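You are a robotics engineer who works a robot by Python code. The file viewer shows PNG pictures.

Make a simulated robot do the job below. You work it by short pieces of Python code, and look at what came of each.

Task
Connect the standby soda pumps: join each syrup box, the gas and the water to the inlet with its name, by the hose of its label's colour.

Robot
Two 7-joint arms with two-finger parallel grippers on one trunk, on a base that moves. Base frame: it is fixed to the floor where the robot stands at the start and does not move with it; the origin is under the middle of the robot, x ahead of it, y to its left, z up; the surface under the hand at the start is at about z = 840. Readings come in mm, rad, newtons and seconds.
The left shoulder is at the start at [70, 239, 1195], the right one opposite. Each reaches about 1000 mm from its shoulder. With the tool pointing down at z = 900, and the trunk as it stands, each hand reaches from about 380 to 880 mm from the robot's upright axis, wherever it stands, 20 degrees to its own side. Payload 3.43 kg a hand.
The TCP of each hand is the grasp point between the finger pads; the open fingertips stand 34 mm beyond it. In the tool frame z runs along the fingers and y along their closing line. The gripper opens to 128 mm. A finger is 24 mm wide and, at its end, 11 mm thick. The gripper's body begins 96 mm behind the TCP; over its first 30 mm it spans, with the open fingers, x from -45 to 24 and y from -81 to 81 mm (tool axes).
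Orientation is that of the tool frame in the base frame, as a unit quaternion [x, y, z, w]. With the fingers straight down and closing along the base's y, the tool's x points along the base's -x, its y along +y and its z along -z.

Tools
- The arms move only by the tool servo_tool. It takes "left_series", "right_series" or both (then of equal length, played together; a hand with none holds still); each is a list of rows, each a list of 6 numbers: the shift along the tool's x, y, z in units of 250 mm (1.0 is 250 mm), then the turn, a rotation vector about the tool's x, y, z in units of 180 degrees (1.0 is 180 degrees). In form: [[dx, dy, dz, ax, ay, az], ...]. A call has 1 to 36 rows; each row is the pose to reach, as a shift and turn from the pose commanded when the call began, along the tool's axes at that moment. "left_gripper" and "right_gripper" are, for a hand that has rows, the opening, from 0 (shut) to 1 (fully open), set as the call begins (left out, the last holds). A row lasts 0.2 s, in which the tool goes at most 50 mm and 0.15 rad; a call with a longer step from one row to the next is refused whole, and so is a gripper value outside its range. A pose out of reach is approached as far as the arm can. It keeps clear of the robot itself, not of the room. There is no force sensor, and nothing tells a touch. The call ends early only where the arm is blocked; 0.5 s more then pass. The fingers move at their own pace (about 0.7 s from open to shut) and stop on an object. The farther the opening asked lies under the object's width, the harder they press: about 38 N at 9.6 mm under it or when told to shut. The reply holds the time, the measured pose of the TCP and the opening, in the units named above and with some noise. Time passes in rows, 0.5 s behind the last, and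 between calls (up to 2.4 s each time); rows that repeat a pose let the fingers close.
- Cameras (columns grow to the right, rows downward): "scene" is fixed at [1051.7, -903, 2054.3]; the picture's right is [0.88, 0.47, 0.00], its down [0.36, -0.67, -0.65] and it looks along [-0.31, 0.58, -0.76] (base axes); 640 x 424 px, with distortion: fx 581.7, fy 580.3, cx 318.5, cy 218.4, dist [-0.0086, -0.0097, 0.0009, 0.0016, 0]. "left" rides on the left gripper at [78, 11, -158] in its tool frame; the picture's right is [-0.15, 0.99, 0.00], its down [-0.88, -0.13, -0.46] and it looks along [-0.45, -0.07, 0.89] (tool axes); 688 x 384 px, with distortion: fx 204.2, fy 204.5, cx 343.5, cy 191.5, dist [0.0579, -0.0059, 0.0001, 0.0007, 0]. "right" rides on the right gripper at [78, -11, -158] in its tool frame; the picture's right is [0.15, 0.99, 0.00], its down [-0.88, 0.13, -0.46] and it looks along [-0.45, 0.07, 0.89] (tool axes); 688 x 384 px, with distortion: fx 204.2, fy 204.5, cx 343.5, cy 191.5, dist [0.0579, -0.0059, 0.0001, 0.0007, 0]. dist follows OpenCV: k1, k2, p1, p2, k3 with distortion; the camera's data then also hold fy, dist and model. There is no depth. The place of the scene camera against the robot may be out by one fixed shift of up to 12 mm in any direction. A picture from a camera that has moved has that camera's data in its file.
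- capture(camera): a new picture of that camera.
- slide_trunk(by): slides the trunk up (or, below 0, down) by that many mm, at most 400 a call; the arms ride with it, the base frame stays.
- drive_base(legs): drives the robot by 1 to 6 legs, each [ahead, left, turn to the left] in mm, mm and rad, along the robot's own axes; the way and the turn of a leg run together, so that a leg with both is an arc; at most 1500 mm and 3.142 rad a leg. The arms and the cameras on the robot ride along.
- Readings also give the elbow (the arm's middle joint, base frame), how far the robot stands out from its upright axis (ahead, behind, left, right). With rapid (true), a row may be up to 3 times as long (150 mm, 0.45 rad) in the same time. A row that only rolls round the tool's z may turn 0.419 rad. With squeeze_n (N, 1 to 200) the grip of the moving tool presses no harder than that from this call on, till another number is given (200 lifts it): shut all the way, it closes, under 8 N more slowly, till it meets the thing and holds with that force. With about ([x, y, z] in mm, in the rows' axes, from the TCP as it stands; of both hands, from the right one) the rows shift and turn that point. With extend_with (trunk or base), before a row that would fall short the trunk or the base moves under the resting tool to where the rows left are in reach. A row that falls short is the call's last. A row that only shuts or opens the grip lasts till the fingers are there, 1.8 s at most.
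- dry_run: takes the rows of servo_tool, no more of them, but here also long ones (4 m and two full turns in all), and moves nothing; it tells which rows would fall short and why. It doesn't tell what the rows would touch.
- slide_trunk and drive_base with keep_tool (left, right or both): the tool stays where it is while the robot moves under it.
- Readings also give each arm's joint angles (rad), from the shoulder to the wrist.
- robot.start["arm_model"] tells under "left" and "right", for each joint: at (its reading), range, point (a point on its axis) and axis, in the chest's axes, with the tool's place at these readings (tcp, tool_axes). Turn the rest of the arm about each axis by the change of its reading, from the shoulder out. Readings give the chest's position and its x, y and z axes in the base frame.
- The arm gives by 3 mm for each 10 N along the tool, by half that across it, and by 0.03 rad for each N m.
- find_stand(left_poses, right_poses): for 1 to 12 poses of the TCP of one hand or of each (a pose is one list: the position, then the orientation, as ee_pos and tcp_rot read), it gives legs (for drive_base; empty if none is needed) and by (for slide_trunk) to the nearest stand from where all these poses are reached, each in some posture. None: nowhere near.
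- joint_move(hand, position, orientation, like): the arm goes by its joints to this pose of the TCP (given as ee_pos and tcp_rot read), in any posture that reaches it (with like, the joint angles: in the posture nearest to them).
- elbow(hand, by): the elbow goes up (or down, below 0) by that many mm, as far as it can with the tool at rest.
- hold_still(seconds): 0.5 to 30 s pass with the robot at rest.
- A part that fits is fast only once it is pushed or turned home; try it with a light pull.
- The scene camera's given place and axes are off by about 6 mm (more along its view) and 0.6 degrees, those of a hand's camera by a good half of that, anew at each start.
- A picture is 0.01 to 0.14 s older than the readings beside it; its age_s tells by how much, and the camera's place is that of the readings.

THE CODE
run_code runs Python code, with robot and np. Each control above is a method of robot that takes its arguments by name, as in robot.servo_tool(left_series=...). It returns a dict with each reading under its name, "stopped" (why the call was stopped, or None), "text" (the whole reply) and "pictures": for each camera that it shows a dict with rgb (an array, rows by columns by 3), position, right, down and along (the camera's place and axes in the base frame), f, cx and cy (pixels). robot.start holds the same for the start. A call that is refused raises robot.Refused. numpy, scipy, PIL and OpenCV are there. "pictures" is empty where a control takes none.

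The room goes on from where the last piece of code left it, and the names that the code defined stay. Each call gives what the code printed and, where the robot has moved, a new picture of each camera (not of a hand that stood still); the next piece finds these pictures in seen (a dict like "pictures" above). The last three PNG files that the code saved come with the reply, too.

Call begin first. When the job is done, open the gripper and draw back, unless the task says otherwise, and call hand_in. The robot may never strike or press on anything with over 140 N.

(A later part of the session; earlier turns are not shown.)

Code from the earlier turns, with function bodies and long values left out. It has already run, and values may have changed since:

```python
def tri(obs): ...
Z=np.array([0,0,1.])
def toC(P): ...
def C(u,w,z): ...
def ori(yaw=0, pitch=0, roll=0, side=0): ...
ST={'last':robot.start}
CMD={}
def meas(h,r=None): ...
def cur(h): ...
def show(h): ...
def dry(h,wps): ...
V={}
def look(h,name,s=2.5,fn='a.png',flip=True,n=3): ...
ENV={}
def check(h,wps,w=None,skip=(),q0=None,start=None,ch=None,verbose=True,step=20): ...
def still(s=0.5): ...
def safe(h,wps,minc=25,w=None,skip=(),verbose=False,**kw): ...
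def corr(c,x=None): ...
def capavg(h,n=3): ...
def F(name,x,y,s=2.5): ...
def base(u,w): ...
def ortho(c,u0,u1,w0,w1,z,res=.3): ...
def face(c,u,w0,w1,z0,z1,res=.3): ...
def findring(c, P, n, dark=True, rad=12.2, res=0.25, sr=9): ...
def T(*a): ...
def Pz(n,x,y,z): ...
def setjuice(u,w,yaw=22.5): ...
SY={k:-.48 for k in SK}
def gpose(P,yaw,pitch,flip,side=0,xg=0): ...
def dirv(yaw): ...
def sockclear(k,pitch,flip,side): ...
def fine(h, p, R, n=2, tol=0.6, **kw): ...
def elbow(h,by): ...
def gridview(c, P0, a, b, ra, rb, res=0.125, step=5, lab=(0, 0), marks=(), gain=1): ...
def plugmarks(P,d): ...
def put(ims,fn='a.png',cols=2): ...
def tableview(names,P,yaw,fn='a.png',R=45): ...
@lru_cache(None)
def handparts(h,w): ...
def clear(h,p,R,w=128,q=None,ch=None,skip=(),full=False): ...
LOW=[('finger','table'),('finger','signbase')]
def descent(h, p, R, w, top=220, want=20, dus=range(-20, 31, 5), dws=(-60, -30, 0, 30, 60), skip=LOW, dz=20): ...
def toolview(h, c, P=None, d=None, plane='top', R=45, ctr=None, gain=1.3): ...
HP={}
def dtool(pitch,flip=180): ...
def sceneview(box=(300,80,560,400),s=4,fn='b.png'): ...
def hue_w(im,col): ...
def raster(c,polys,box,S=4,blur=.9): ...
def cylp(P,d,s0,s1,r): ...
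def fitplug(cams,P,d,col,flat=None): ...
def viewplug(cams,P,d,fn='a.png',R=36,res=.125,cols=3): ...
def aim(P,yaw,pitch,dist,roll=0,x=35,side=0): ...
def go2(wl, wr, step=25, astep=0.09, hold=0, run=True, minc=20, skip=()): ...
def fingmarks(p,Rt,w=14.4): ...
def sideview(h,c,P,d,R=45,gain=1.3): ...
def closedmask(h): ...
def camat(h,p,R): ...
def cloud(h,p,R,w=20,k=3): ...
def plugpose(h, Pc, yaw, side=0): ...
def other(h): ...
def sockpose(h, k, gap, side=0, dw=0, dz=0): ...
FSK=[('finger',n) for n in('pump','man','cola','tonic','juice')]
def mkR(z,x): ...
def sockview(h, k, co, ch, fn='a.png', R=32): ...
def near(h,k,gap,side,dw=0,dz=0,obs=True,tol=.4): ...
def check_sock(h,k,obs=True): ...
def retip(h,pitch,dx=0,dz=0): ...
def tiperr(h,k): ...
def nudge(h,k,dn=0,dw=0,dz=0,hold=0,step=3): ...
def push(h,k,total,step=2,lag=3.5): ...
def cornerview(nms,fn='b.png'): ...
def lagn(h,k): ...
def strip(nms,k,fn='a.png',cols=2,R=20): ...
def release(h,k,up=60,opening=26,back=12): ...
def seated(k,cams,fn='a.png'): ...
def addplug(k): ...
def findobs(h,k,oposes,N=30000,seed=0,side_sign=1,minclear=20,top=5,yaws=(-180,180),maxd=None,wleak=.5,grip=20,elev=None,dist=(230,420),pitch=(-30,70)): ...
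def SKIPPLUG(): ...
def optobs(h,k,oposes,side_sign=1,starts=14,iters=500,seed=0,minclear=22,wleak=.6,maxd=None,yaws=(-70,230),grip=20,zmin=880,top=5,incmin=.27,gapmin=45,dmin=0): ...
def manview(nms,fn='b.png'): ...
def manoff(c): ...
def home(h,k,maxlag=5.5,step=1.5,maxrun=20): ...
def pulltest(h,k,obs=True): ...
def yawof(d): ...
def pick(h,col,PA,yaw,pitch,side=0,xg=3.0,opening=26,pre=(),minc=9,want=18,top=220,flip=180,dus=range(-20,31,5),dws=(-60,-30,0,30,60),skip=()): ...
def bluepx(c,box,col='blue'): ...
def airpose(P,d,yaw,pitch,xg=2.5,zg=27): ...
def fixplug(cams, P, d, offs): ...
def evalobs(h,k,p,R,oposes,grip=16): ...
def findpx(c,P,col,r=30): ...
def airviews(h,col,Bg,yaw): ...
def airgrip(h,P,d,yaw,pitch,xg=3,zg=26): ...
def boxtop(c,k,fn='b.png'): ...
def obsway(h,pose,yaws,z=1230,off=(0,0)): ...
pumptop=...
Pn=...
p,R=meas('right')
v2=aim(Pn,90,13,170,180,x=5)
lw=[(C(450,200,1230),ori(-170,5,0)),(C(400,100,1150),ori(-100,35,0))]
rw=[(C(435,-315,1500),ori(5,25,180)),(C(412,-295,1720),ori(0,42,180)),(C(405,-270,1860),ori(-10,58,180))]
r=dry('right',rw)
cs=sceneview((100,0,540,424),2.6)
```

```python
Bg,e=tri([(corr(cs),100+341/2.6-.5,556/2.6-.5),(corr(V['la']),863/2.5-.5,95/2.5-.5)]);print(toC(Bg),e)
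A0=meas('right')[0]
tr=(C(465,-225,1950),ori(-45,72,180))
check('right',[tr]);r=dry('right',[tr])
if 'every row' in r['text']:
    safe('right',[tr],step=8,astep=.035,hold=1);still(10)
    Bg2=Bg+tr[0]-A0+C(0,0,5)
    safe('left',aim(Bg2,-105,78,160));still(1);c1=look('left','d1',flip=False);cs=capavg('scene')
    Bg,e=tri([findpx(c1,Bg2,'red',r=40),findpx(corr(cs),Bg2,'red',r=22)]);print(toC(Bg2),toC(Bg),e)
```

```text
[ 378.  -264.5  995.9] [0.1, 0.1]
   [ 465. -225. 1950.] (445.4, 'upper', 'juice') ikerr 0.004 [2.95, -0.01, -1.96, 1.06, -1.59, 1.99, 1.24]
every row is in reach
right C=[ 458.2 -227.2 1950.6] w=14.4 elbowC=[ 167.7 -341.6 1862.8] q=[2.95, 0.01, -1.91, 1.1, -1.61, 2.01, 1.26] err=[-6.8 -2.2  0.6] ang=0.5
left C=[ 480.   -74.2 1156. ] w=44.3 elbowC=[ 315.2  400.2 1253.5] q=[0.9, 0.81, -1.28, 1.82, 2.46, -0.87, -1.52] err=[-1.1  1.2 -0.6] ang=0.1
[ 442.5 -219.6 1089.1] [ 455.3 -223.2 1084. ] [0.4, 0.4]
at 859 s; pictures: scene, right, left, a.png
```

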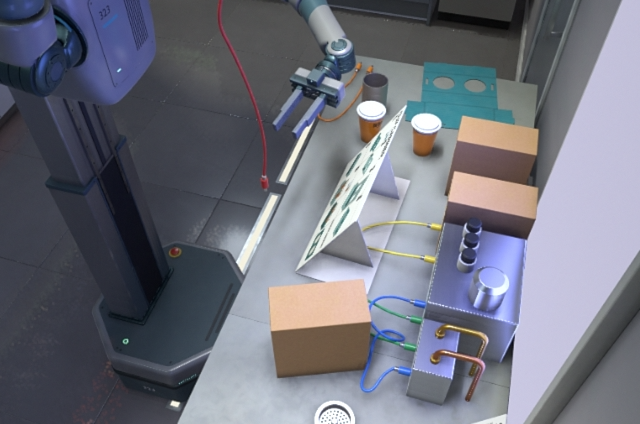

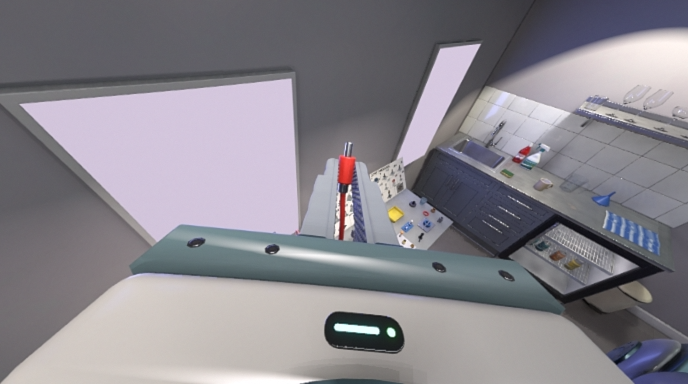

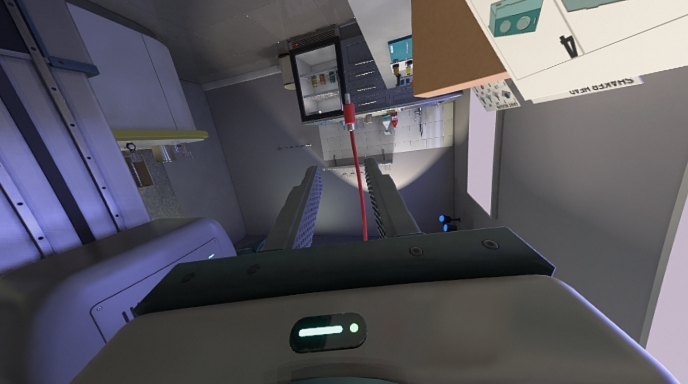

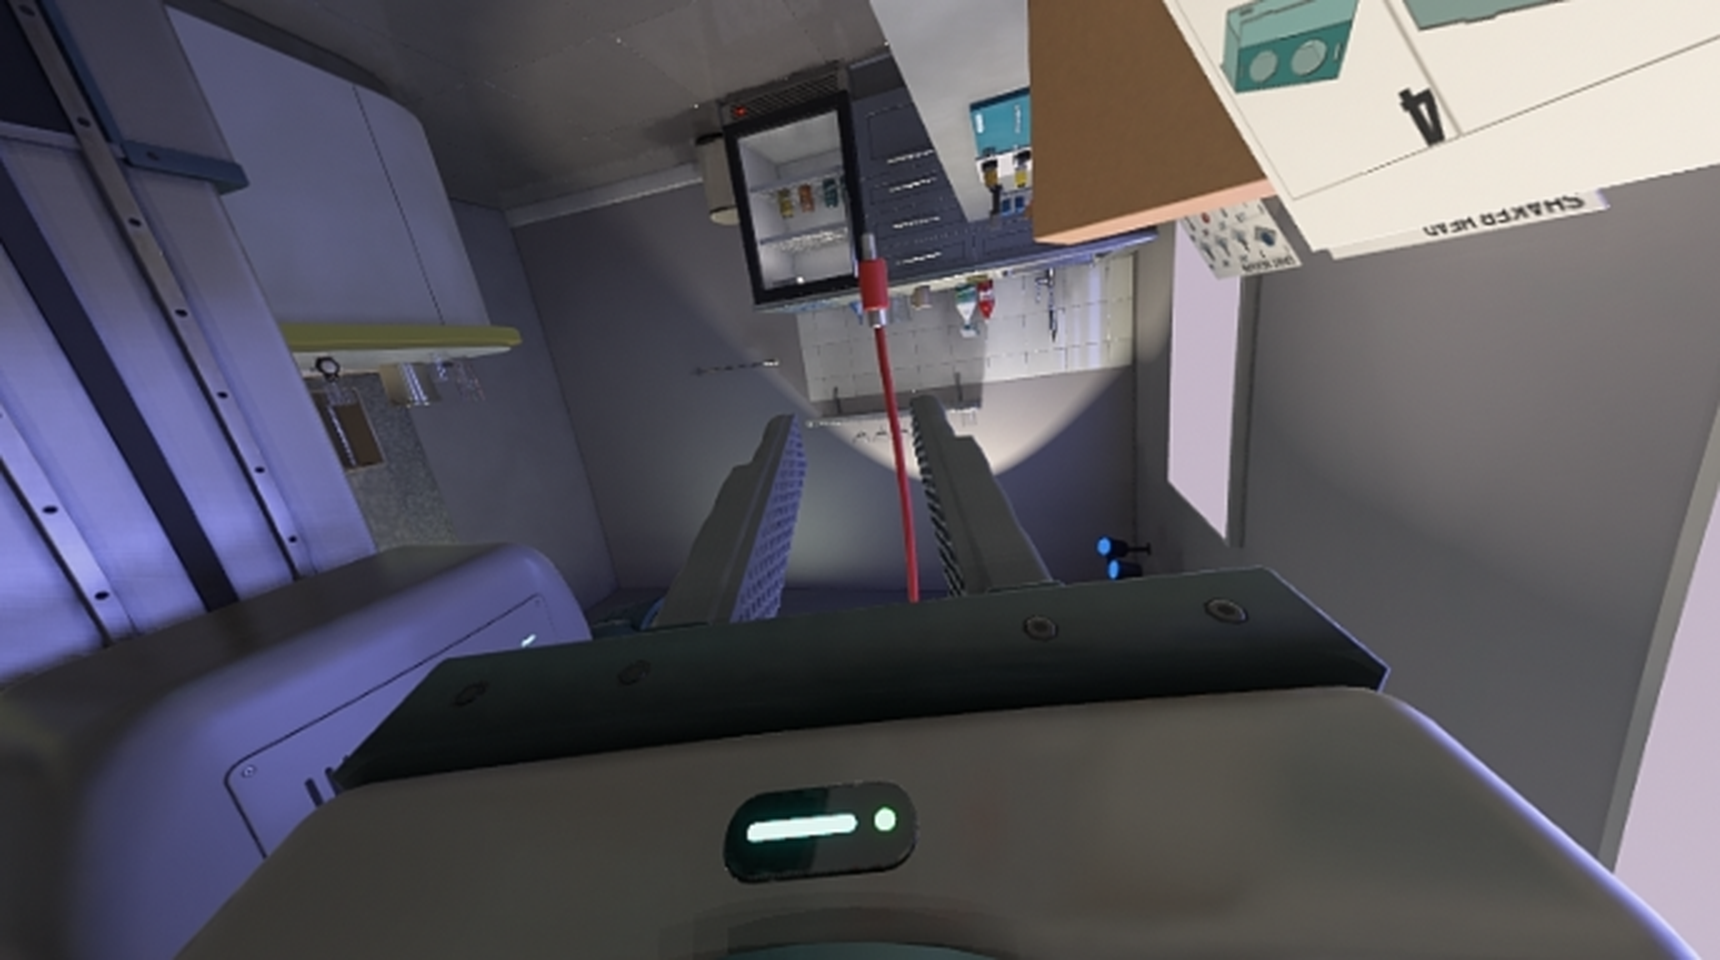

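```python
still(6)
ok=safe('left',aim(Bg,-127,78,90));still(2);look('left','d2',fn=None)
safe('left',[aim(Bg,-105,78,90),aim(Bg,-82,78,85)]);still(1);look('left','d3',fn=None)
P,e=tri([findpx(V['d2'],Bg,'red'),findpx(V['d3'],Bg,'red')]);print(toC(P),e)
Pb,db=fitplug([V['d2'],V['d3']],P,-Z,'red');print(toC(Pb),toC(db*100))
still(.7);look('left','d4',fn=None)
viewplug([V['d2'],V['d3'],V['d4']],Pb,db)
```

```text
left C=[ 503.6 -156.7 1136.2] w=44.3 elbowC=[ 410.2  271.3 1239.8] q=[1.02, 0.45, -1.35, 1.4, 2.48, -1.29, -1.63] err=[-0.3  2.  -0.8] ang=0.4
left C=[ 444.3 -146.9 1136.6] w=44.3 elbowC=[ 342.3  398.2 1283.2] q=[1.06, 0.8, -1.74, 2.16, 2.07, 0.03, -1.1] err=[-0.4  1.1  0.7] ang=0.4
[ 456.9 -217.2 1085.9] [0.3, 0.3]
[ 457.6 -218.3 1087. ] [ -2.5  -4.5 -99.9]
at 873 s; pictures: scene, left, a.png
```

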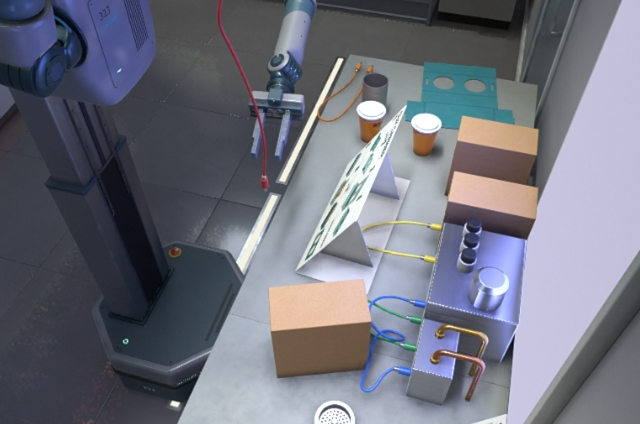

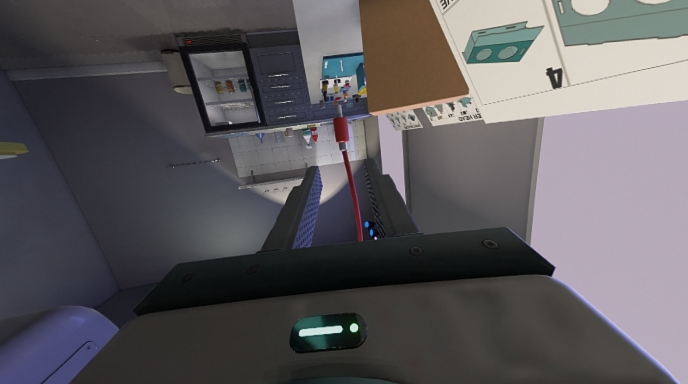

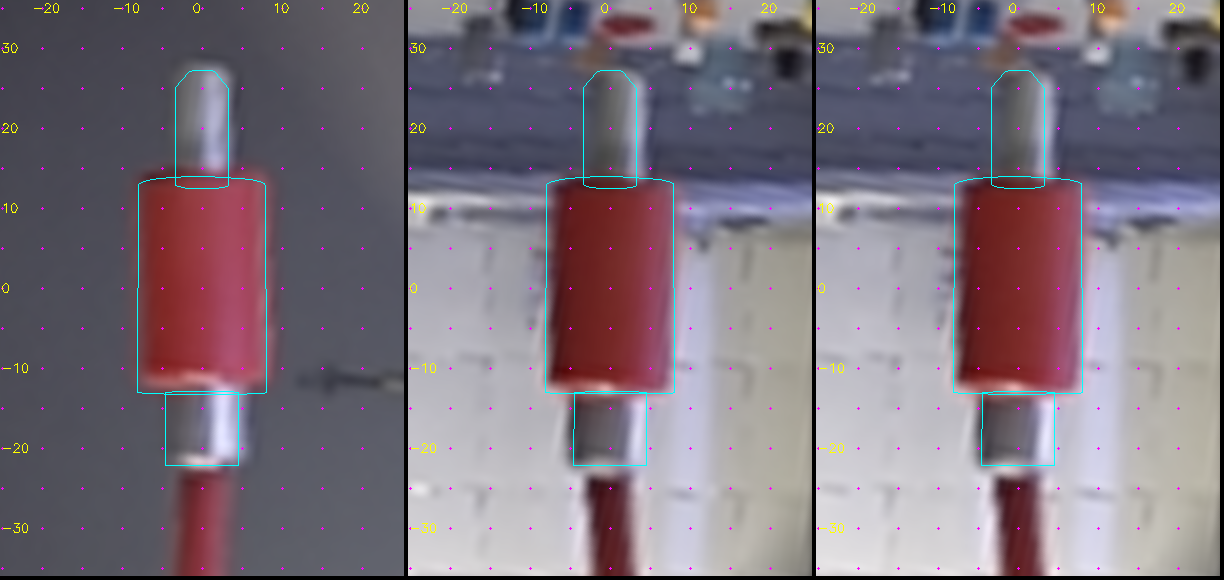

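```python
Pb,db=fixplug([V['d2'],V['d3']],Pb,db,[(.2,.6,0),(.6,-.2,.035)]);print(toC(Pb),toC(db*100))
safe('left',aim(Pb,-102,78,90))
g=airpose(Pb,db,-102,14,3.6,26);check('left',[(g[0]-55*g[1][:,2],g[1]),g])
airgrip('left',Pb,db,-102,14,3.8,26)
```

```text
[ 458.2 -218.  1086.8] [   0.6   -0.8 -100. ]
left C=[ 475.1 -137.9 1140.8] w=44.3 elbowC=[ 334.5  364.3 1224.4] q=[0.87, 0.7, -1.29, 1.85, 2.32, -0.72, -1.4] err=[0.2 1.1 1.1] ang=0.2
   [ 474.2 -141.8 1109.4] (61.7, 'forearm', 'cup1') ikerr 0.000 [0.84, 0.68, -1.31, 1.81, 2.29, -0.72, -1.43]
   [ 463.2 -194.1 1096.4] (79.2, 'forearm', 'sign') ikerr 0.000 [0.85, 0.59, -1.37, 1.8, 2.22, -0.63, -1.38]
left C=[ 463.7 -195.4 1096.5] w=44.3 elbowC=[ 350.8  326.9 1201.8] q=[0.86, 0.59, -1.38, 1.8, 2.23, -0.63, -1.39] err=[ 0.6 -1.3 -0.1] ang=0.3
off [-0.2 -0.   0.4]
left C=[ 462.5 -196.3 1097.2] w=14.6 elbowC=[ 346.5  325.9 1200.1] q=[0.84, 0.59, -1.37, 1.8, 2.22, -0.61, -1.39] err=[-0.6 -1.9  0.5] ang=0.6
[array([ 5.3,  0. , 24.9]), array([1. , 0. , 0.2])]
at 880 s; pictures: scene, left, c.png
```

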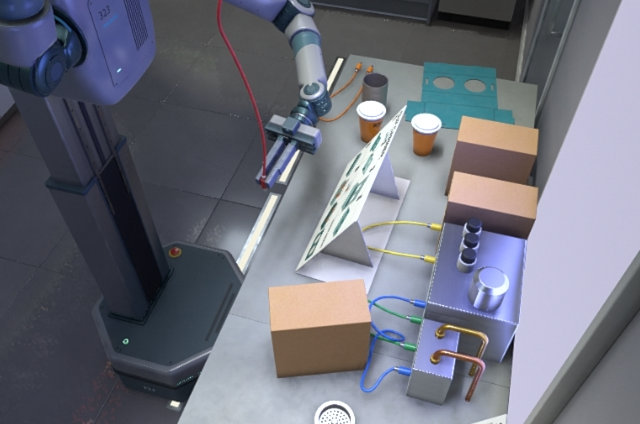

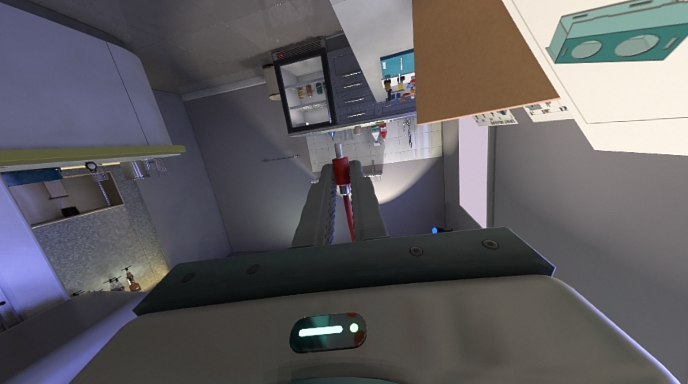

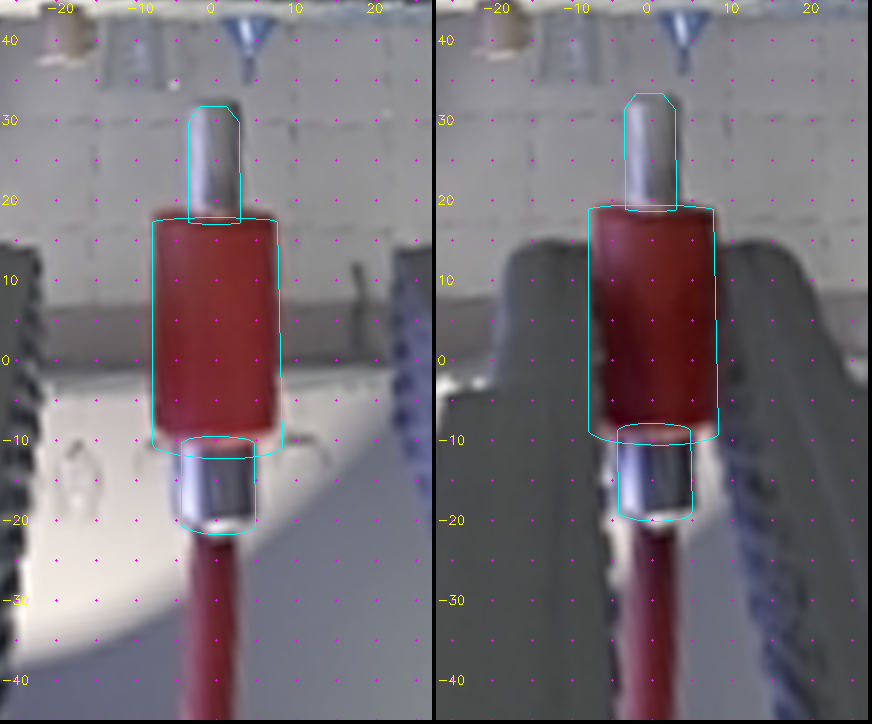

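```python
wl=[(C(480,-100,1220),ori(-100,68,0)),(C(540,110,1420),ori(-100,35,0)),(C(620,210,1480),ori(82,0,180)),(C(720,210,1470),ori(80,10,180))]
wr=[(C(480,-300,1920),ori(-48,66,180)),(C(540,-430,1790),ori(-55,45,180)),(C(620,-470,1540),ori(-75,18,180)),(C(720,-470,1470),ori(-80,10,180))]
go2(wl,wr,run=False)
if go2(wl,wr,step=22,astep=.07):
    base(108,-64)
still(2);sceneview((200,0,640,424),2.6);
```

```text
[ 480. -100. 1220.] (62.2, 'forearm', 'cup1') ikerr 0.000 [1.16, 0.84, -1.4, 2.03, 2.21, -0.69, -1.07]
   [ 540.  110. 1420.] (174.7, 'finger', 'sign') ikerr 0.000 [1.77, 0.99, -1.38, 1.77, 2.24, -1.51, -0.86]
   [ 620.  210. 1480.] (294.6, 'finger', 'sign') ikerr 0.000 [2.13, 0.77, -1.73, 1.43, 1.94, -1.85, -1.03]
   [ 720.  210. 1470.] (297.8, 'finger', 'wall') ikerr 0.000 [2.14, 0.5, -2.0, 1.05, 1.9, -1.75, -1.31]
   [ 480. -300. 1920.] (465.6, 'upper', 'juice') ikerr 0.011 [2.95, 0.13, -2.01, 1.21, -1.52, 1.99, 1.31]
   [ 540. -430. 1790.] (441.5, 'upper', 'juice') ikerr 0.000 [2.88, 0.37, -2.24, 1.37, -1.27, 1.87, 1.46]
   [ 620. -470. 1540.] (368.2, 'upper', 'juice') ikerr 0.000 [2.52, 0.58, -2.28, 1.47, -1.12, 1.71, 1.91]
   [ 720. -470. 1470.] (297.9, 'finger', 'wall') ikerr 0.000 [2.25, 0.5, -2.24, 1.1, -1.09, 1.65, 1.81]
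plug distance 643 831 hand gap 522 (62.2, 'forearm', 'cup1') 0.0 (297.9, 'finger', 'wall') 0.011
plug distance 642 834 hand gap 522 (62.2, 'forearm', 'cup1') 0.0 (297.9, 'finger', 'wall') 0.011
left C=[ 717.8  210.1 1469.6] w=14.6 elbowC=[ 407.9  309.5 1620.2] q=[2.08, 0.54, -1.82, 1.09, 1.77, -1.84, -1.25] err=[-2.2  0.1 -0.4] ang=0.6
right C=[ 716.2 -470.5 1471.1] w=14.4 elbowC=[ 391.4 -560.9 1663.1] q=[2.22, 0.54, -2.11, 1.13, -1.18, 1.7, 1.86] err=[-3.8 -0.5  1.1] ang=0.4
None [107.2 -62.8   0. ] 0.8040010362865343
left C=[ 824.8  277.8 1469.8] w=14.6 elbowC=[ 514.2  374.2 1623.8] q=[2.08, 0.54, -1.82, 1.1, 1.77, -1.84, -1.25]
right C=[ 825.3 -403.1 1472.2] w=14.4 elbowC=[ 500.5 -493.  1660.8] q=[2.22, 0.54, -2.11, 1.13, -1.18, 1.7, 1.86]
at 896 s; pictures: scene, right, left, b.png
```

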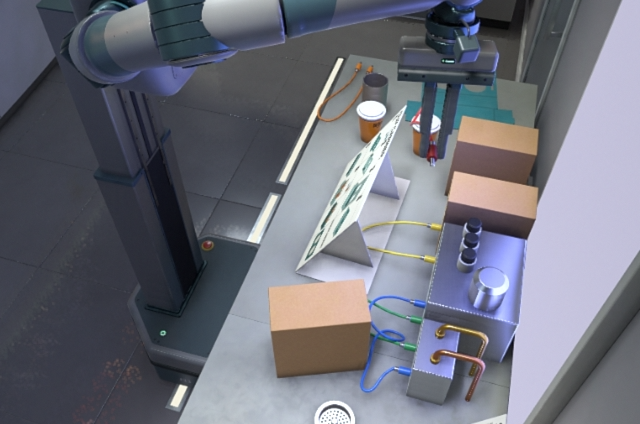

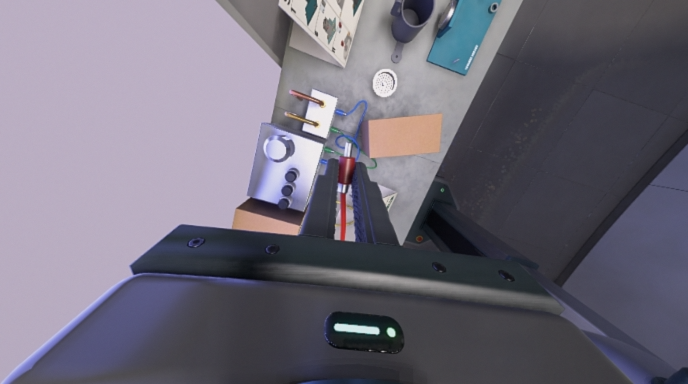

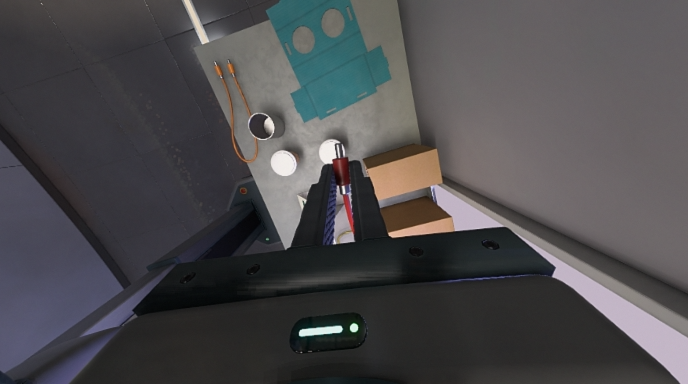

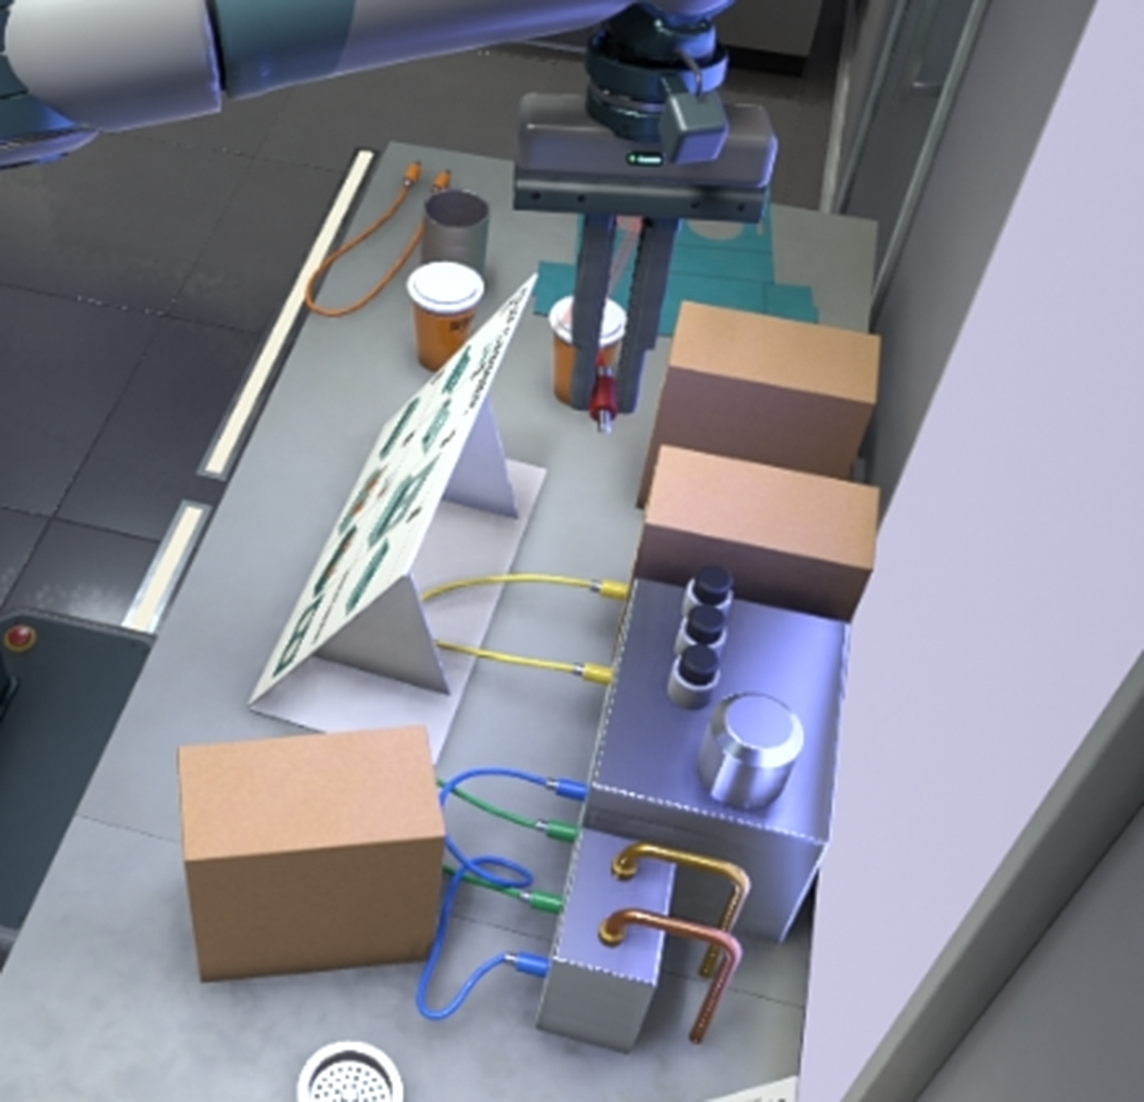

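```python
print(SY)
for s_ in(0,-8,-15,-22): print('cola',s_,[clear('left',*sockpose('left','cola',g_,s_),16,skip=FSK+SKIPPLUG()) for g_ in(14,0,-15)])
for s_ in(-6,0,6,12): print('iC',s_,[clear('right',*sockpose('right','iC',g_,s_),16,skip=FSK+SKIPPLUG()) for g_ in(14,0,-15)])
op=[sockpose('right','iC',g_,4) for g_ in(2,-15,14)]
o1=optobs2('left','iC',op,side_sign=1,yaws=(-30,100),starts=16,iters=400,minclear=21,incmin=.09,top=5,ps=(-30,25))
op2=[sockpose('left','cola',g_,-12) for g_ in(2,-15,14)]
o2=optobs2('right','cola',op2,side_sign=-1,yaws=(-100,30),starts=16,iters=400,minclear=21,incmin=.09,top=5,ps=(-30,25))
```

```text
{'cola': -0.6, 'tonic': -0.48, 'iT': -0.48, 'iJ': -0.48, 'iC': -0.48, 'iW': -0.48, 'iG': -0.48, 'gas': -0.48, 'water': -0.48}
cola 0 [(2.7, 'wrist', 'sign'), (11.6, 'wrist', 'sign'), (22.9, 'body', 'cola')]
cola -8 [(22.0, 'wrist', 'sign'), (28.2, 'cam', 'cola'), (22.9, 'body', 'cola')]
cola -15 [(23.1, 'body', 'cup2'), (23.1, 'body', 'cup2'), (22.9, 'body', 'cola')]
cola -22 [(11.3, 'body', 'cup2'), (11.3, 'body', 'cup2'), (11.3, 'body', 'cup2')]
iC -6 [(33.8, 'wrist', 'sign'), (32.5, 'cam', 'heads'), (19.4, 'body', 'pump')]
iC 0 [(36.0, 'wrist', 'sign'), (34.9, 'body', 'pump'), (20.3, 'body', 'pump')]
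iC 6 [(36.9, 'wrist', 'sign'), (34.4, 'body', 'pump'), (19.4, 'body', 'pump')]
iC 12 [(37.0, 'finger', 'table'), (34.4, 'body', 'pump'), (19.4, 'body', 'pump')]
0 f 1.34 sz 0.85 leak 0.79 inc 0.14 [ 749.3 -138.7 1136.7] ypS [ 67. -67.  27.] cam [ 823.9   22.8 1123.8] (21.2, 'finger', 'sign') ik 0.00 74 [581.  10.] [1.2, 0.1, -1.5, 0.8, 2.5, -1.5, -1.3]
1 f 1.36 sz 0.98 leak 0.62 inc 0.16 [ 741.  -151.5 1061.9] ypS [ 67. -62.  28.] cam [ 823.7    6.5 1063.6] (21.3, 'body', 'tonic') ik 0.00 46 [560.  93.] [1.2, -0.0, -1.5, 0.5, 2.4, -1.6, -1.4]
2 f 1.42 sz 0.81 leak 0.56 inc 0.10 [746.  -62.7 914.9] ypS [ 38. -16.  -2.] cam [ 843.8    6.3 1047.2] (21.6, 'body', 'sign') ik 0.00 117 [600. 151.] [1.2, 0.1, -1.8, 1.0, 1.7, -1.1, -1.7]
3 f 1.46 sz 0.74 leak 0.86 inc 0.13 [768.1 -83.9 914.3] ypS [32.  1.  1.] cam [ 839.3  -56.5 1075.6] (21.0, 'body', 'sign') ik 0.00 62 [596. 153.] [1.3, 0.0, -1.9, 1.0, 1.5, -1.1, -1.5]
4 f 1.47 sz 0.69 leak 0.84 inc 0.11 [769.4 -77.1 914.9] ypS [19. -0. -3.] cam [ 844.7  -53.1 1074.9] (21.2, 'flange', 'sign') ik 0.00 79 [598.  96.] [1.3, 0.1, -1.9, 1.1, 1.5, -1.1, -1.8]
0 f 1.40 sz 0.85 leak 0.52 inc 0.10 [739.5 -85.  913.3] ypS [-37. -15.   6.] cam [ 827.8 -155.7 1048.5] (22.3, 'body', 'sign') ik 0.00 147 [ 93. 150.] [1.3, 0.2, -2.0, 1.2, -1.3, 0.9, 1.5]
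1 f 1.43 sz 0.90 leak 0.89 inc 0.17 [ 773.    59.9 1128.8] ypS [-83. -65. -33.] cam [ 802.9 -113.6 1121. ] (22.2, 'finger', 'sign') ik 0.00 50 [155.  22.] [1.3, 0.2, -1.7, 0.9, -0.4, 1.1, 2.0]
2 f 1.45 sz 0.93 leak 0.86 inc 0.13 [ 744.5 -218.8 1040.6] ypS [1. 7. 6.] cam [ 799.2 -223.4 1208.1] (21.8, 'body', 'sign') ik 0.00 292 [91. 11.] [1.6, 0.5, -2.1, 1.7, -1.7, 0.9, 1.2]
3 f 1.46 sz 0.80 leak 0.64 inc 0.10 [762.3 -88.8 914.9] ypS [-36.  -3.   3.] cam [ 831.6 -134.6 1070.3] (21.2, 'flange', 'sign') ik 0.00 133 [ 92. 185.] [1.4, 0.1, -2.1, 1.2, -1.5, 0.9, 1.7]
4 f 1.63 sz 0.70 leak 1.11 inc 0.10 [822.3 -99.3 956.1] ypS [19. 19. -4.] cam [ 831.4  -70.  1129.6] (21.2, 'flange', 'sign') ik 0.00 143 [112.  11.] [1.5, 0.2, -2.2, 1.3, -1.9, 0.8, 1.2]
at 896 s; pictures: none, as the robot has not moved
```

```python
o1=optobs2('left','iC',op,side_sign=1,yaws=(0,75),starts=20,iters=400,minclear=21,incmin=.08,top=6,ps=(-25,15),maxd=450,dmin=340,zmin=895)
```

```text
0 f 1.49 sz 0.95 leak 0.91 inc 0.42 [ 607.8   29.2 1035.1] ypS [24.  4. -9.] cam [ 662.8   70.2 1199.8] (21.2, 'finger', 'sign') ik 0.00 262 [599.  11.] [1.5, 0.5, -2.0, 2.1, 1.1, -1.1, -1.0]
1 f 1.57 sz 0.98 leak 0.98 inc 0.13 [ 757.8 -129.7 1202.2] ypS [ 72. -64.  36.] cam [ 820.    37.4 1195.3] (63.2, 'forearm', 'supL') ik 0.00 86 [596.  15.] [1.3, 0.2, -1.5, 0.9, 2.6, -1.5, -1.0]
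2 f 1.65 sz 1.03 leak 1.03 inc 0.38 [ 619.8   63.1 1081.7] ypS [18.  8. -4.] cam [ 671.2   80.7 1251.6] (25.4, 'finger', 'supL') ik 0.00 278 [599.  11.] [1.6, 0.6, -2.0, 2.1, 1.2, -1.2, -1.2]
3 f 1.68 sz 1.19 leak 0.82 inc 0.11 [ 790.4  126.2 1049.5] ypS [36. 16.  0.] cam [ 820.7  133.9 1225.1] (22.2, 'body', 'sign') ik 0.00 279 [599. 242.] [1.6, 0.5, -2.0, 1.6, 1.2, -1.2, -1.3]
4 f 1.87 sz 1.07 leak 1.00 inc 0.09 [ 835.2   50.1 1022. ] ypS [ 1. 25.  1.] cam [ 838.7   37.1 1200. ] (21.3, 'finger', 'cola') ik 0.00 208 [592. 128.] [1.5, 0.4, -2.0, 1.5, 1.0, -1.0, -1.7]
5 f 1.92 sz 1.20 leak 1.19 inc 0.17 [ 776.7   79.5 1097.4] ypS [ 0. 21.  6.] cam [ 790.6   50.3 1272.9] (35.1, 'finger', 'sign') ik 0.00 248 [597.  77.] [1.6, 0.5, -2.0, 1.8, 1.1, -1.2, -1.7]
at 896 s; pictures: none, as the robot has not moved
```

```python
import inspect
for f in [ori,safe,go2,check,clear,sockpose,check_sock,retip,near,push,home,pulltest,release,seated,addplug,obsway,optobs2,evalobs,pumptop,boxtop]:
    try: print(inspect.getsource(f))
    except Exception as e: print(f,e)
print(ENV.keys())
c=capavg('scene') if False else None
```

```text
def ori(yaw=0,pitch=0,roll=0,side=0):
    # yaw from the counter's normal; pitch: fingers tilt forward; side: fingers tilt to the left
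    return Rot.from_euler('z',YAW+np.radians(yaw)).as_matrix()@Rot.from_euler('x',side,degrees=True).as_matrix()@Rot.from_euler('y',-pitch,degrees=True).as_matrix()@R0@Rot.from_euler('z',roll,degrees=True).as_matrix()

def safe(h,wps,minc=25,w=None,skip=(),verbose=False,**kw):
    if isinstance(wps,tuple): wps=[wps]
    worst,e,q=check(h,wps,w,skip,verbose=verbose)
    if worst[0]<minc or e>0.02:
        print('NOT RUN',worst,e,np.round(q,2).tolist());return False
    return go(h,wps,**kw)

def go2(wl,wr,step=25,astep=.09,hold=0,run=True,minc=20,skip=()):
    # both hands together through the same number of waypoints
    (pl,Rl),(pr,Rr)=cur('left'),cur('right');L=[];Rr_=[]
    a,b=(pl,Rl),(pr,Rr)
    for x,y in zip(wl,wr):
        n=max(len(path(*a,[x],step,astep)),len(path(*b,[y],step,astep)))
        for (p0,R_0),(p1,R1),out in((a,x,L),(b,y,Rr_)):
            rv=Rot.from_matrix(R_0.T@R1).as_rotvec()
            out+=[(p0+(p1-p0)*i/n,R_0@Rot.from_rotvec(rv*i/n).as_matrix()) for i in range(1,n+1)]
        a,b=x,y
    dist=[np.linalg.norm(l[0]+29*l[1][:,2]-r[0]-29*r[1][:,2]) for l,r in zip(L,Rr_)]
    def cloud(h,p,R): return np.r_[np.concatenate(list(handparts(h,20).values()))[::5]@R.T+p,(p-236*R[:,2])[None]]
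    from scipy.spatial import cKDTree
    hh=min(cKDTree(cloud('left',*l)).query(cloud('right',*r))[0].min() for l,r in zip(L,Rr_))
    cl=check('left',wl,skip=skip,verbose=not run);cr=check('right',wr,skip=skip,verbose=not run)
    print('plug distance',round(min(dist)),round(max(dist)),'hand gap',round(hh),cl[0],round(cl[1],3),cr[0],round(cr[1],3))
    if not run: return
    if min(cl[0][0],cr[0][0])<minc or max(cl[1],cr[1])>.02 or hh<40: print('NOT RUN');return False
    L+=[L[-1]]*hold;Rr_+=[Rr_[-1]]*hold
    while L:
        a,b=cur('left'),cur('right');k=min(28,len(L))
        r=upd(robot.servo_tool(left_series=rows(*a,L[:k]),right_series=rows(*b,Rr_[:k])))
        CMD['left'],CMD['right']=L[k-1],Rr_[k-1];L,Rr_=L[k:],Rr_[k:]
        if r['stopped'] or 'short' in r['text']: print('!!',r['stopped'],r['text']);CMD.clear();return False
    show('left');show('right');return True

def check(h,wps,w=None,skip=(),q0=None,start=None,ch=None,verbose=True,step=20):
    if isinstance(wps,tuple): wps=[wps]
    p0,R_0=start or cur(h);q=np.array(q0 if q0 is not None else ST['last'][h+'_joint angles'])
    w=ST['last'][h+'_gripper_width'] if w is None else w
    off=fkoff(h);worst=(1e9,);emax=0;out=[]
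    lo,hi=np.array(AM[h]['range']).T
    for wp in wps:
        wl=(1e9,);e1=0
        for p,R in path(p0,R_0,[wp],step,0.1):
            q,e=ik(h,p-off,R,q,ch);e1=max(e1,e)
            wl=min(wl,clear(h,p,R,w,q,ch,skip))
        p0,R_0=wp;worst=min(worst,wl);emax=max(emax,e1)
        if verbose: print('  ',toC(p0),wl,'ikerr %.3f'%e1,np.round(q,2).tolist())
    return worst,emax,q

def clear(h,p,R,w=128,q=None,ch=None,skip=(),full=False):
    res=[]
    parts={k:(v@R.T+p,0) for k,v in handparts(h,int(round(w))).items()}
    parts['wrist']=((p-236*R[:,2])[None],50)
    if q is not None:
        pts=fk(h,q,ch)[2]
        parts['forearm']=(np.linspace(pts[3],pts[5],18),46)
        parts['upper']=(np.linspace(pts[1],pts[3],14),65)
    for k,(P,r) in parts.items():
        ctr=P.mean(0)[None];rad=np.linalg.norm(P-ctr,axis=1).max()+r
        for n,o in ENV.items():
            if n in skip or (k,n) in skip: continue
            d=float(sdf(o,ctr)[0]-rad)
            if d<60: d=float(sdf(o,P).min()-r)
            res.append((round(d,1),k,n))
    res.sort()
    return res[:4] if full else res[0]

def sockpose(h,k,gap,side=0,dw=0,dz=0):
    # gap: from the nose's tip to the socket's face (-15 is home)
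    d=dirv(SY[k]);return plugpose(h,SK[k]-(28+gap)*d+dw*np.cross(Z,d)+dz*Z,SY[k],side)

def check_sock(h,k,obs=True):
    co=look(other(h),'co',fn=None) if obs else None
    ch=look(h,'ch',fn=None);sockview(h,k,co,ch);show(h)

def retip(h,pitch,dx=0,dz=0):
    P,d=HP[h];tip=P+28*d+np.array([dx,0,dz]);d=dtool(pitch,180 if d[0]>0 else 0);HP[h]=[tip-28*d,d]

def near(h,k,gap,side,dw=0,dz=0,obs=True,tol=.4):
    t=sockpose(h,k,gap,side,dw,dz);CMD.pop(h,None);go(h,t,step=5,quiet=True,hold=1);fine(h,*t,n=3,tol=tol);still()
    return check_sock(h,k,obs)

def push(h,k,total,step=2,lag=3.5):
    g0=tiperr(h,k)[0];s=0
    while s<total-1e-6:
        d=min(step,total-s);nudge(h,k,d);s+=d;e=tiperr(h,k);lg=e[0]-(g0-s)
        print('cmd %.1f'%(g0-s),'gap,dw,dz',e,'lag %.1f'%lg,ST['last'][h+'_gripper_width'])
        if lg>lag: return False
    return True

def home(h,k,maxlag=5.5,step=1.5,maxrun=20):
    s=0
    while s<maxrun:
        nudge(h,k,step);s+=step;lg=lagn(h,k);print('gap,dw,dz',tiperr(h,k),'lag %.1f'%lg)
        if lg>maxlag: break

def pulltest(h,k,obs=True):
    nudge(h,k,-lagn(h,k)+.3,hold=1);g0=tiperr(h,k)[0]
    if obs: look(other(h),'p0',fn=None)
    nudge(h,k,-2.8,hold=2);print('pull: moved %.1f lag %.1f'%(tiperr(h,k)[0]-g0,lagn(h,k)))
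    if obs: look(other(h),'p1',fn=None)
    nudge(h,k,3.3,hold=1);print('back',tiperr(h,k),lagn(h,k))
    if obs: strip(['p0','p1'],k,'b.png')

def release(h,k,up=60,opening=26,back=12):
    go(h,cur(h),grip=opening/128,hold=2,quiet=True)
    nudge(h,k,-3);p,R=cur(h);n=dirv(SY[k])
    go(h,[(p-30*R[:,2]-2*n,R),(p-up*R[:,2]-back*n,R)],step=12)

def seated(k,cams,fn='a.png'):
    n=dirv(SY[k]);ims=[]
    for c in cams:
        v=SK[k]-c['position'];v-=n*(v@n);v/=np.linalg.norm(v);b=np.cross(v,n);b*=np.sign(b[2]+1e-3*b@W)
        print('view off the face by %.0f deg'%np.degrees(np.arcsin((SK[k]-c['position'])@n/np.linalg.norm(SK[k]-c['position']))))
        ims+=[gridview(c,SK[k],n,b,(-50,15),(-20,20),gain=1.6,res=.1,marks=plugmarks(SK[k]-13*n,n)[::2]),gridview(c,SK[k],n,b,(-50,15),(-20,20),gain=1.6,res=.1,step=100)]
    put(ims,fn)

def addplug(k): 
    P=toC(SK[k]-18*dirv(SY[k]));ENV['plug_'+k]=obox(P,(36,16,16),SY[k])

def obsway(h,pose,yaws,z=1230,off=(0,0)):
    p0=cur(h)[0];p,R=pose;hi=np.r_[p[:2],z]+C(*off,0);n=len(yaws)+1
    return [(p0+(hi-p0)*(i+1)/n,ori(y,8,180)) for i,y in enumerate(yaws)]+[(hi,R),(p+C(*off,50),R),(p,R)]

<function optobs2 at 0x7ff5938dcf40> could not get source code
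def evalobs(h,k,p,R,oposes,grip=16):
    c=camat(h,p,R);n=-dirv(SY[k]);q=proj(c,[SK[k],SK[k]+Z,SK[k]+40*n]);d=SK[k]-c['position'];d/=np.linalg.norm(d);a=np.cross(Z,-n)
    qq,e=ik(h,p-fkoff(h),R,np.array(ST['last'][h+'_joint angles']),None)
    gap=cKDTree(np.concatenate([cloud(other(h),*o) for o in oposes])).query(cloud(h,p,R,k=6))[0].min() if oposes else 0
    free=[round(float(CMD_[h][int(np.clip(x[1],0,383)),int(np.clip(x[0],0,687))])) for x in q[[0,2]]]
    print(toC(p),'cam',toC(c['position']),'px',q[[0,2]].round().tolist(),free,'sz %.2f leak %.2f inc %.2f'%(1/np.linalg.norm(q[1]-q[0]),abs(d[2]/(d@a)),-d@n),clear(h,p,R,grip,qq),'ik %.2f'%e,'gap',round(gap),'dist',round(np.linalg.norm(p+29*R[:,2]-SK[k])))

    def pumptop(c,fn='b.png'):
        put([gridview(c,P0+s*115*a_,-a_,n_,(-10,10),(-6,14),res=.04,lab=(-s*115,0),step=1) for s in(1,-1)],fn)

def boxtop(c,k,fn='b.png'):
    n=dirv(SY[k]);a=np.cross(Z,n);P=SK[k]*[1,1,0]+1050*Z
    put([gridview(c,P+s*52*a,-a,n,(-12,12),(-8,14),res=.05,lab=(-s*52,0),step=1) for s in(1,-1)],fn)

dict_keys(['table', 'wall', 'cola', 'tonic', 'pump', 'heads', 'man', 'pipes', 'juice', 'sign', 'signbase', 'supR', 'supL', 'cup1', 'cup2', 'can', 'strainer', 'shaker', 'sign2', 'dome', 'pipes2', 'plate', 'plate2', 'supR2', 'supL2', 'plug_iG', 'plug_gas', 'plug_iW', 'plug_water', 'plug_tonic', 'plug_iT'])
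at 896 s; pictures: none, as the robot has not moved
```

```python
from PIL import Image
r=robot.capture(camera='scene')
Image.fromarray(r['pictures']['scene']['rgb']).resize((1280,848),Image.LANCZOS).save('s.png')
show('left');show('right')
for k,v in ENV.items(): print(k,v)
```

```text
(h, k, oposes, side_sign=1, starts=14, iters=500, seed=0, minclear=22, wleak=0.6, maxd=None, yaws=(-70, 230), grip=20, zmin=880, top=5, incmin=0.27, gapmin=45, dmin=0, wz=1140, ps=(-45, 45))
left C=[ 826.6  277.4 1469.6] w=14.6 elbowC=[ 514.2  374.2 1623.8] q=[2.07, 0.54, -1.82, 1.09, 1.77, -1.84, -1.25]
right C=[ 827.5 -403.3 1471.6] w=14.4 elbowC=[ 500.3 -493.3 1661.6] q=[2.22, 0.53, -2.11, 1.13, -1.18, 1.7, 1.86]
table ('box', array([ 924.9, -731.6,  825. ]), array([[ 1. , -0.2,  0. ],
       [ 0.2,  1. ,  0. ],
       [ 0. ,  0. ,  1. ]]), array([ 333., 1600.,   15.]))
wall ('box', array([1275.2, -252.9, 1250. ]), array([[ 1. , -0.2,  0. ],
       [ 0.2,  1. ,  0. ],
       [ 0. ,  0. ,  1. ]]), array([ 100., 2000., 1250.]))
cola ('box', array([917.6, 331.4, 945. ]), array([[ 1. , -0.2,  0. ],
       [ 0.2,  1. ,  0. ],
       [ 0. ,  0. ,  1. ]]), array([ 99.,  52., 105.]))
tonic ('box', array([968.9, 119.3, 945. ]), array([[ 1. , -0.2,  0. ],
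       [ 0.2,  1. ,  0. ],
       [ 0. ,  0. ,  1. ]]), array([ 99.,  52., 105.]))
pump ('box', array([1007.9,  -75.9,  925. ]), array([[ 1. , -0.2,  0. ],
       [ 0.2,  1. ,  0. ],
       [ 0. ,  0. ,  1. ]]), array([ 98. , 115.5,  85. ]))
heads ('box', array([ 968. ,  -37.4, 1036. ]), array([[ 1. , -0.2,  0. ],
       [ 0.2,  1. ,  0. ],
       [ 0. ,  0. ,  1. ]]), array([20.5, 66. , 26. ]))
man ('box', array([ 987.8, -274.9,  904. ]), array([[ 1. , -0.2,  0. ],
       [ 0.2,  1. ,  0. ],
       [ 0. ,  0. ,  1. ]]), array([40.2, 65. , 64. ]))
pipes ('box', array([1043.1, -232.9,  993. ]), array([[ 1. , -0.2,  0. ],
       [ 0.2,  1. ,  0. ],
       [ 0. ,  0. ,  1. ]]), array([73.5,  7.5, 27. ]))
juice ('box', array([ 745.9, -339.8,  945. ]), array([[ 0.8, -0.6,  0. ],
       [ 0.6,  0.8,  0. ],
       [ 0. ,  0. ,  1. ]]), array([ 99.,  52., 105.]))
sign ('box', array([636.8,  49.3, 974. ]), array([[ 0.9, -0.1,  0.5],
       [ 0.1,  1. ,  0.1],
       [-0.5,  0. ,  0.9]]), array([  2.5, 210.5, 150.5]))
signbase ('box', array([650.2,  53.6, 841.5]), array([[ 1. , -0.1,  0. ],
       [ 0.1,  1. ,  0. ],
       [ 0. ,  0. ,  1. ]]), array([101.5, 210.5,   1.5]))
supR ('box', array([716.5, -67.7, 945. ]), array([[ 1. , -0.1, -0.3],
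       [ 0.1,  1. , -0. ],
       [ 0.3,  0. ,  1. ]]), array([ 10.,   3., 109.]))
supL ('box', array([684.2, 183.9, 945. ]), array([[ 1. , -0.1, -0.3],
       [ 0.1,  1. , -0. ],
       [ 0.3,  0. ,  1. ]]), array([ 10.,   3., 109.]))
cup1 ('cyl', array([532. , 391.9, 898.5]), 48, 58.5)
cup2 ('cyl', array([706.4, 412.8, 898.5]), 48, 58.5)
can ('cyl', array([487.7, 515.6, 902.5]), 46, 62.5)
strainer ('cyl', array([ 851.9, -455.6,  855. ]), 45, 15.0)
shaker ('cyl', array([ 869.8, -630.5,  917.5]), 50, 77.5)
sign2 ('box', array([1105.5, -636. ,  974. ]), array([[ 0.9, -0.2,  0.5],
       [ 0.2,  1. ,  0.1],
       [-0.5,  0. ,  0.9]]), array([  2.5, 210.5, 150.5]))
dome ('cyl', array([1036.7, -137.8, 1047. ]), 38, 37.0)
pipes2 ('box', array([1055. , -291.7,  993. ]), array([[ 1. , -0.2,  0. ],
       [ 0.2,  1. ,  0. ],
       [ 0. ,  0. ,  1. ]]), array([73.5,  7.5, 27. ]))
plate ('box', array([ 703.7, -681.9,  845. ]), array([[ 1. , -0.2,  0. ],
       [ 0.2,  1. ,  0. ],
       [ 0. ,  0. ,  1. ]]), array([85. , 92.5,  5. ]))
plate2 ('box', array([ 767.9, -697. ,  900. ]), array([[ 1. , -0.2,  0. ],
       [ 0.2,  1. ,  0. ],
       [ 0. ,  0. ,  1. ]]), array([25., 65., 60.]))
supR2 ('box', array([681.1, -71.8, 900. ]), array([[ 1. , -0.1,  0. ],
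       [ 0.1,  1. ,  0. ],
       [ 0. ,  0. ,  1. ]]), array([35.,  3., 60.]))
supL2 ('box', array([648.8, 179.8, 900. ]), array([[ 1. , -0.1,  0. ],
       [ 0.1,  1. ,  0. ],
       [ 0. ,  0. ,  1. ]]), array([35.,  3., 60.]))
plug_iG ('box', array([ 911.3, -186.2,  890.3]), array([[ 1. , -0.2,  0. ],
       [ 0.2,  1. ,  0. ],
       [ 0. ,  0. ,  1. ]]), array([18.,  8.,  8.]))
plug_gas ('box', array([ 924.9, -256.5,  890.3]), array([[ 1. , -0.2,  0. ],
       [ 0.2,  1. ,  0. ],
       [ 0. ,  0. ,  1. ]]), array([18.,  8.,  8.]))
plug_iW ('box', array([ 902.7, -141.9,  890.4]), array([[ 1. , -0.2,  0. ],
       [ 0.2,  1. ,  0. ],
       [ 0. ,  0. ,  1. ]]), array([18.,  8.,  8.]))
plug_water ('box', array([ 936.3, -315.3,  890.1]), array([[ 1. , -0.2,  0. ],
       [ 0.2,  1. ,  0. ],
       [ 0. ,  0. ,  1. ]]), array([18.,  8.,  8.]))
plug_tonic ('box', array([854.1,  97.1, 890.7]), array([[ 1. , -0.2,  0. ],
       [ 0.2,  1. ,  0. ],
       [ 0. ,  0. ,  1. ]]), array([18.,  8.,  8.]))
plug_iT ('box', array([877.2,  -9.4, 890.1]), array([[ 1. , -0.2,  0. ],
       [ 0.2,  1. ,  0. ],
       [ 0. ,  0. ,  1. ]]), array([18.,  8.,  8.]))
at 897 s; pictures: s.png
```

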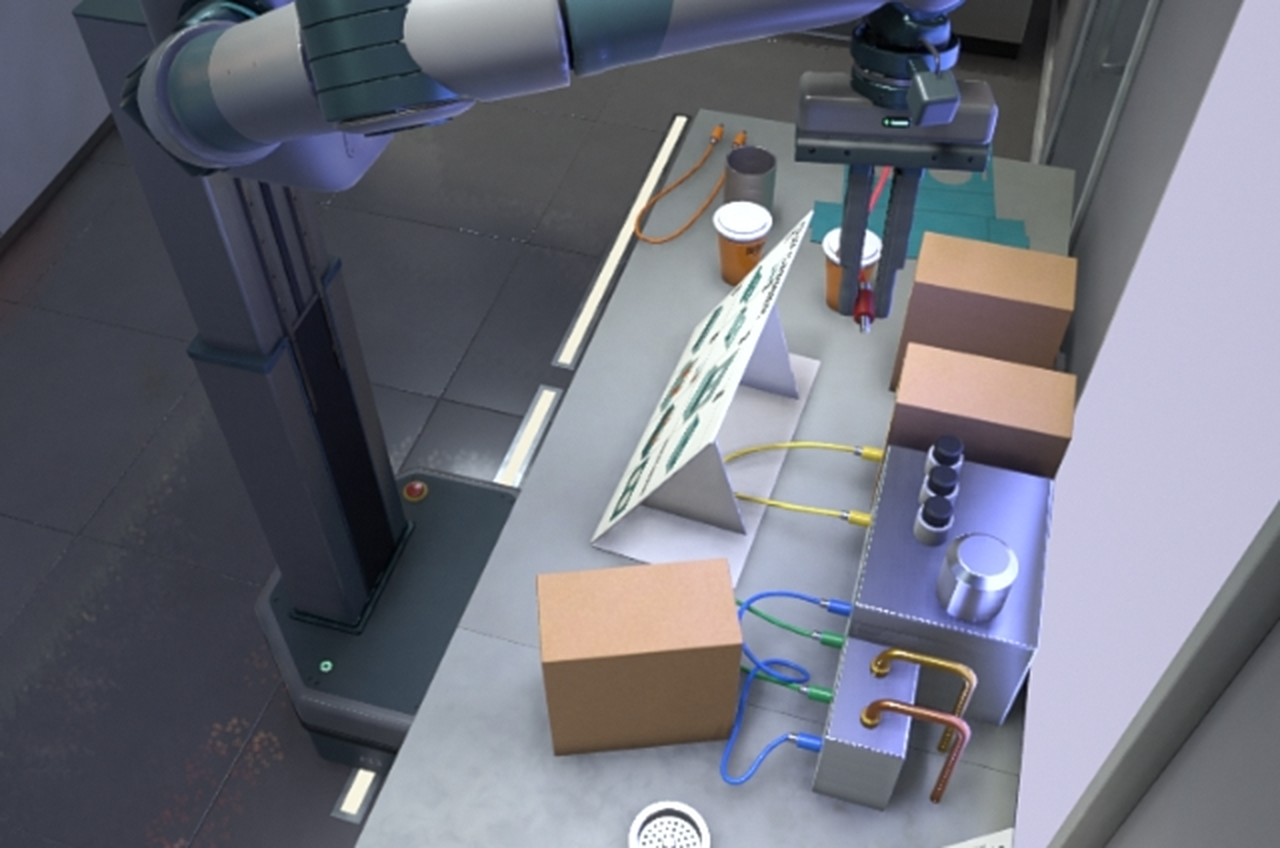

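```python
print(ST['last']['chest'] if 'chest' in ST['last'] else [k for k in ST['last'].keys()])
wl=[(C(815,260,1300),ori(80,10,180)),(C(810,225,1180),ori(75,10,180))]
wr=[(C(815,-390,1300),ori(-80,10,180)),(C(810,-385,1180),ori(-75,10,180))]
ok=go2(wl,wr,step=22,hold=3)
```

```text
['stopped', 'text', 'time', 'left_ee_pos', 'left_tcp_rot', 'left_gripper_width', 'left_joint angles', 'left_elbow', 'right_ee_pos', 'right_tcp_rot', 'right_gripper_width', 'right_joint angles', 'right_elbow', 'trunk travel left (down, up)', 'robot x, y, heading', 'stands out', 'chest position', 'chest axes', 'pictures']
plug distance 620 687 hand gap 465 (74.7, 'finger', 'sign') 0.0 (82.0, 'finger', 'juice') 0.0
left C=[ 809.3  227.5 1178.9] w=14.6 elbowC=[ 539.8  400.7 1489.4] q=[1.71, 0.61, -1.9, 1.46, 1.56, -1.43, -1.0] err=[-0.7  2.5 -1.1] ang=0.2
right C=[ 806.7 -385.8 1180.6] w=14.4 elbowC=[ 532.8 -536.3 1531.1] q=[1.86, 0.65, -2.15, 1.49, -1.46, 1.28, 2.1] err=[-3.3 -0.8  0.6] ang=0.4
at 902 s; pictures: scene, right, left
```

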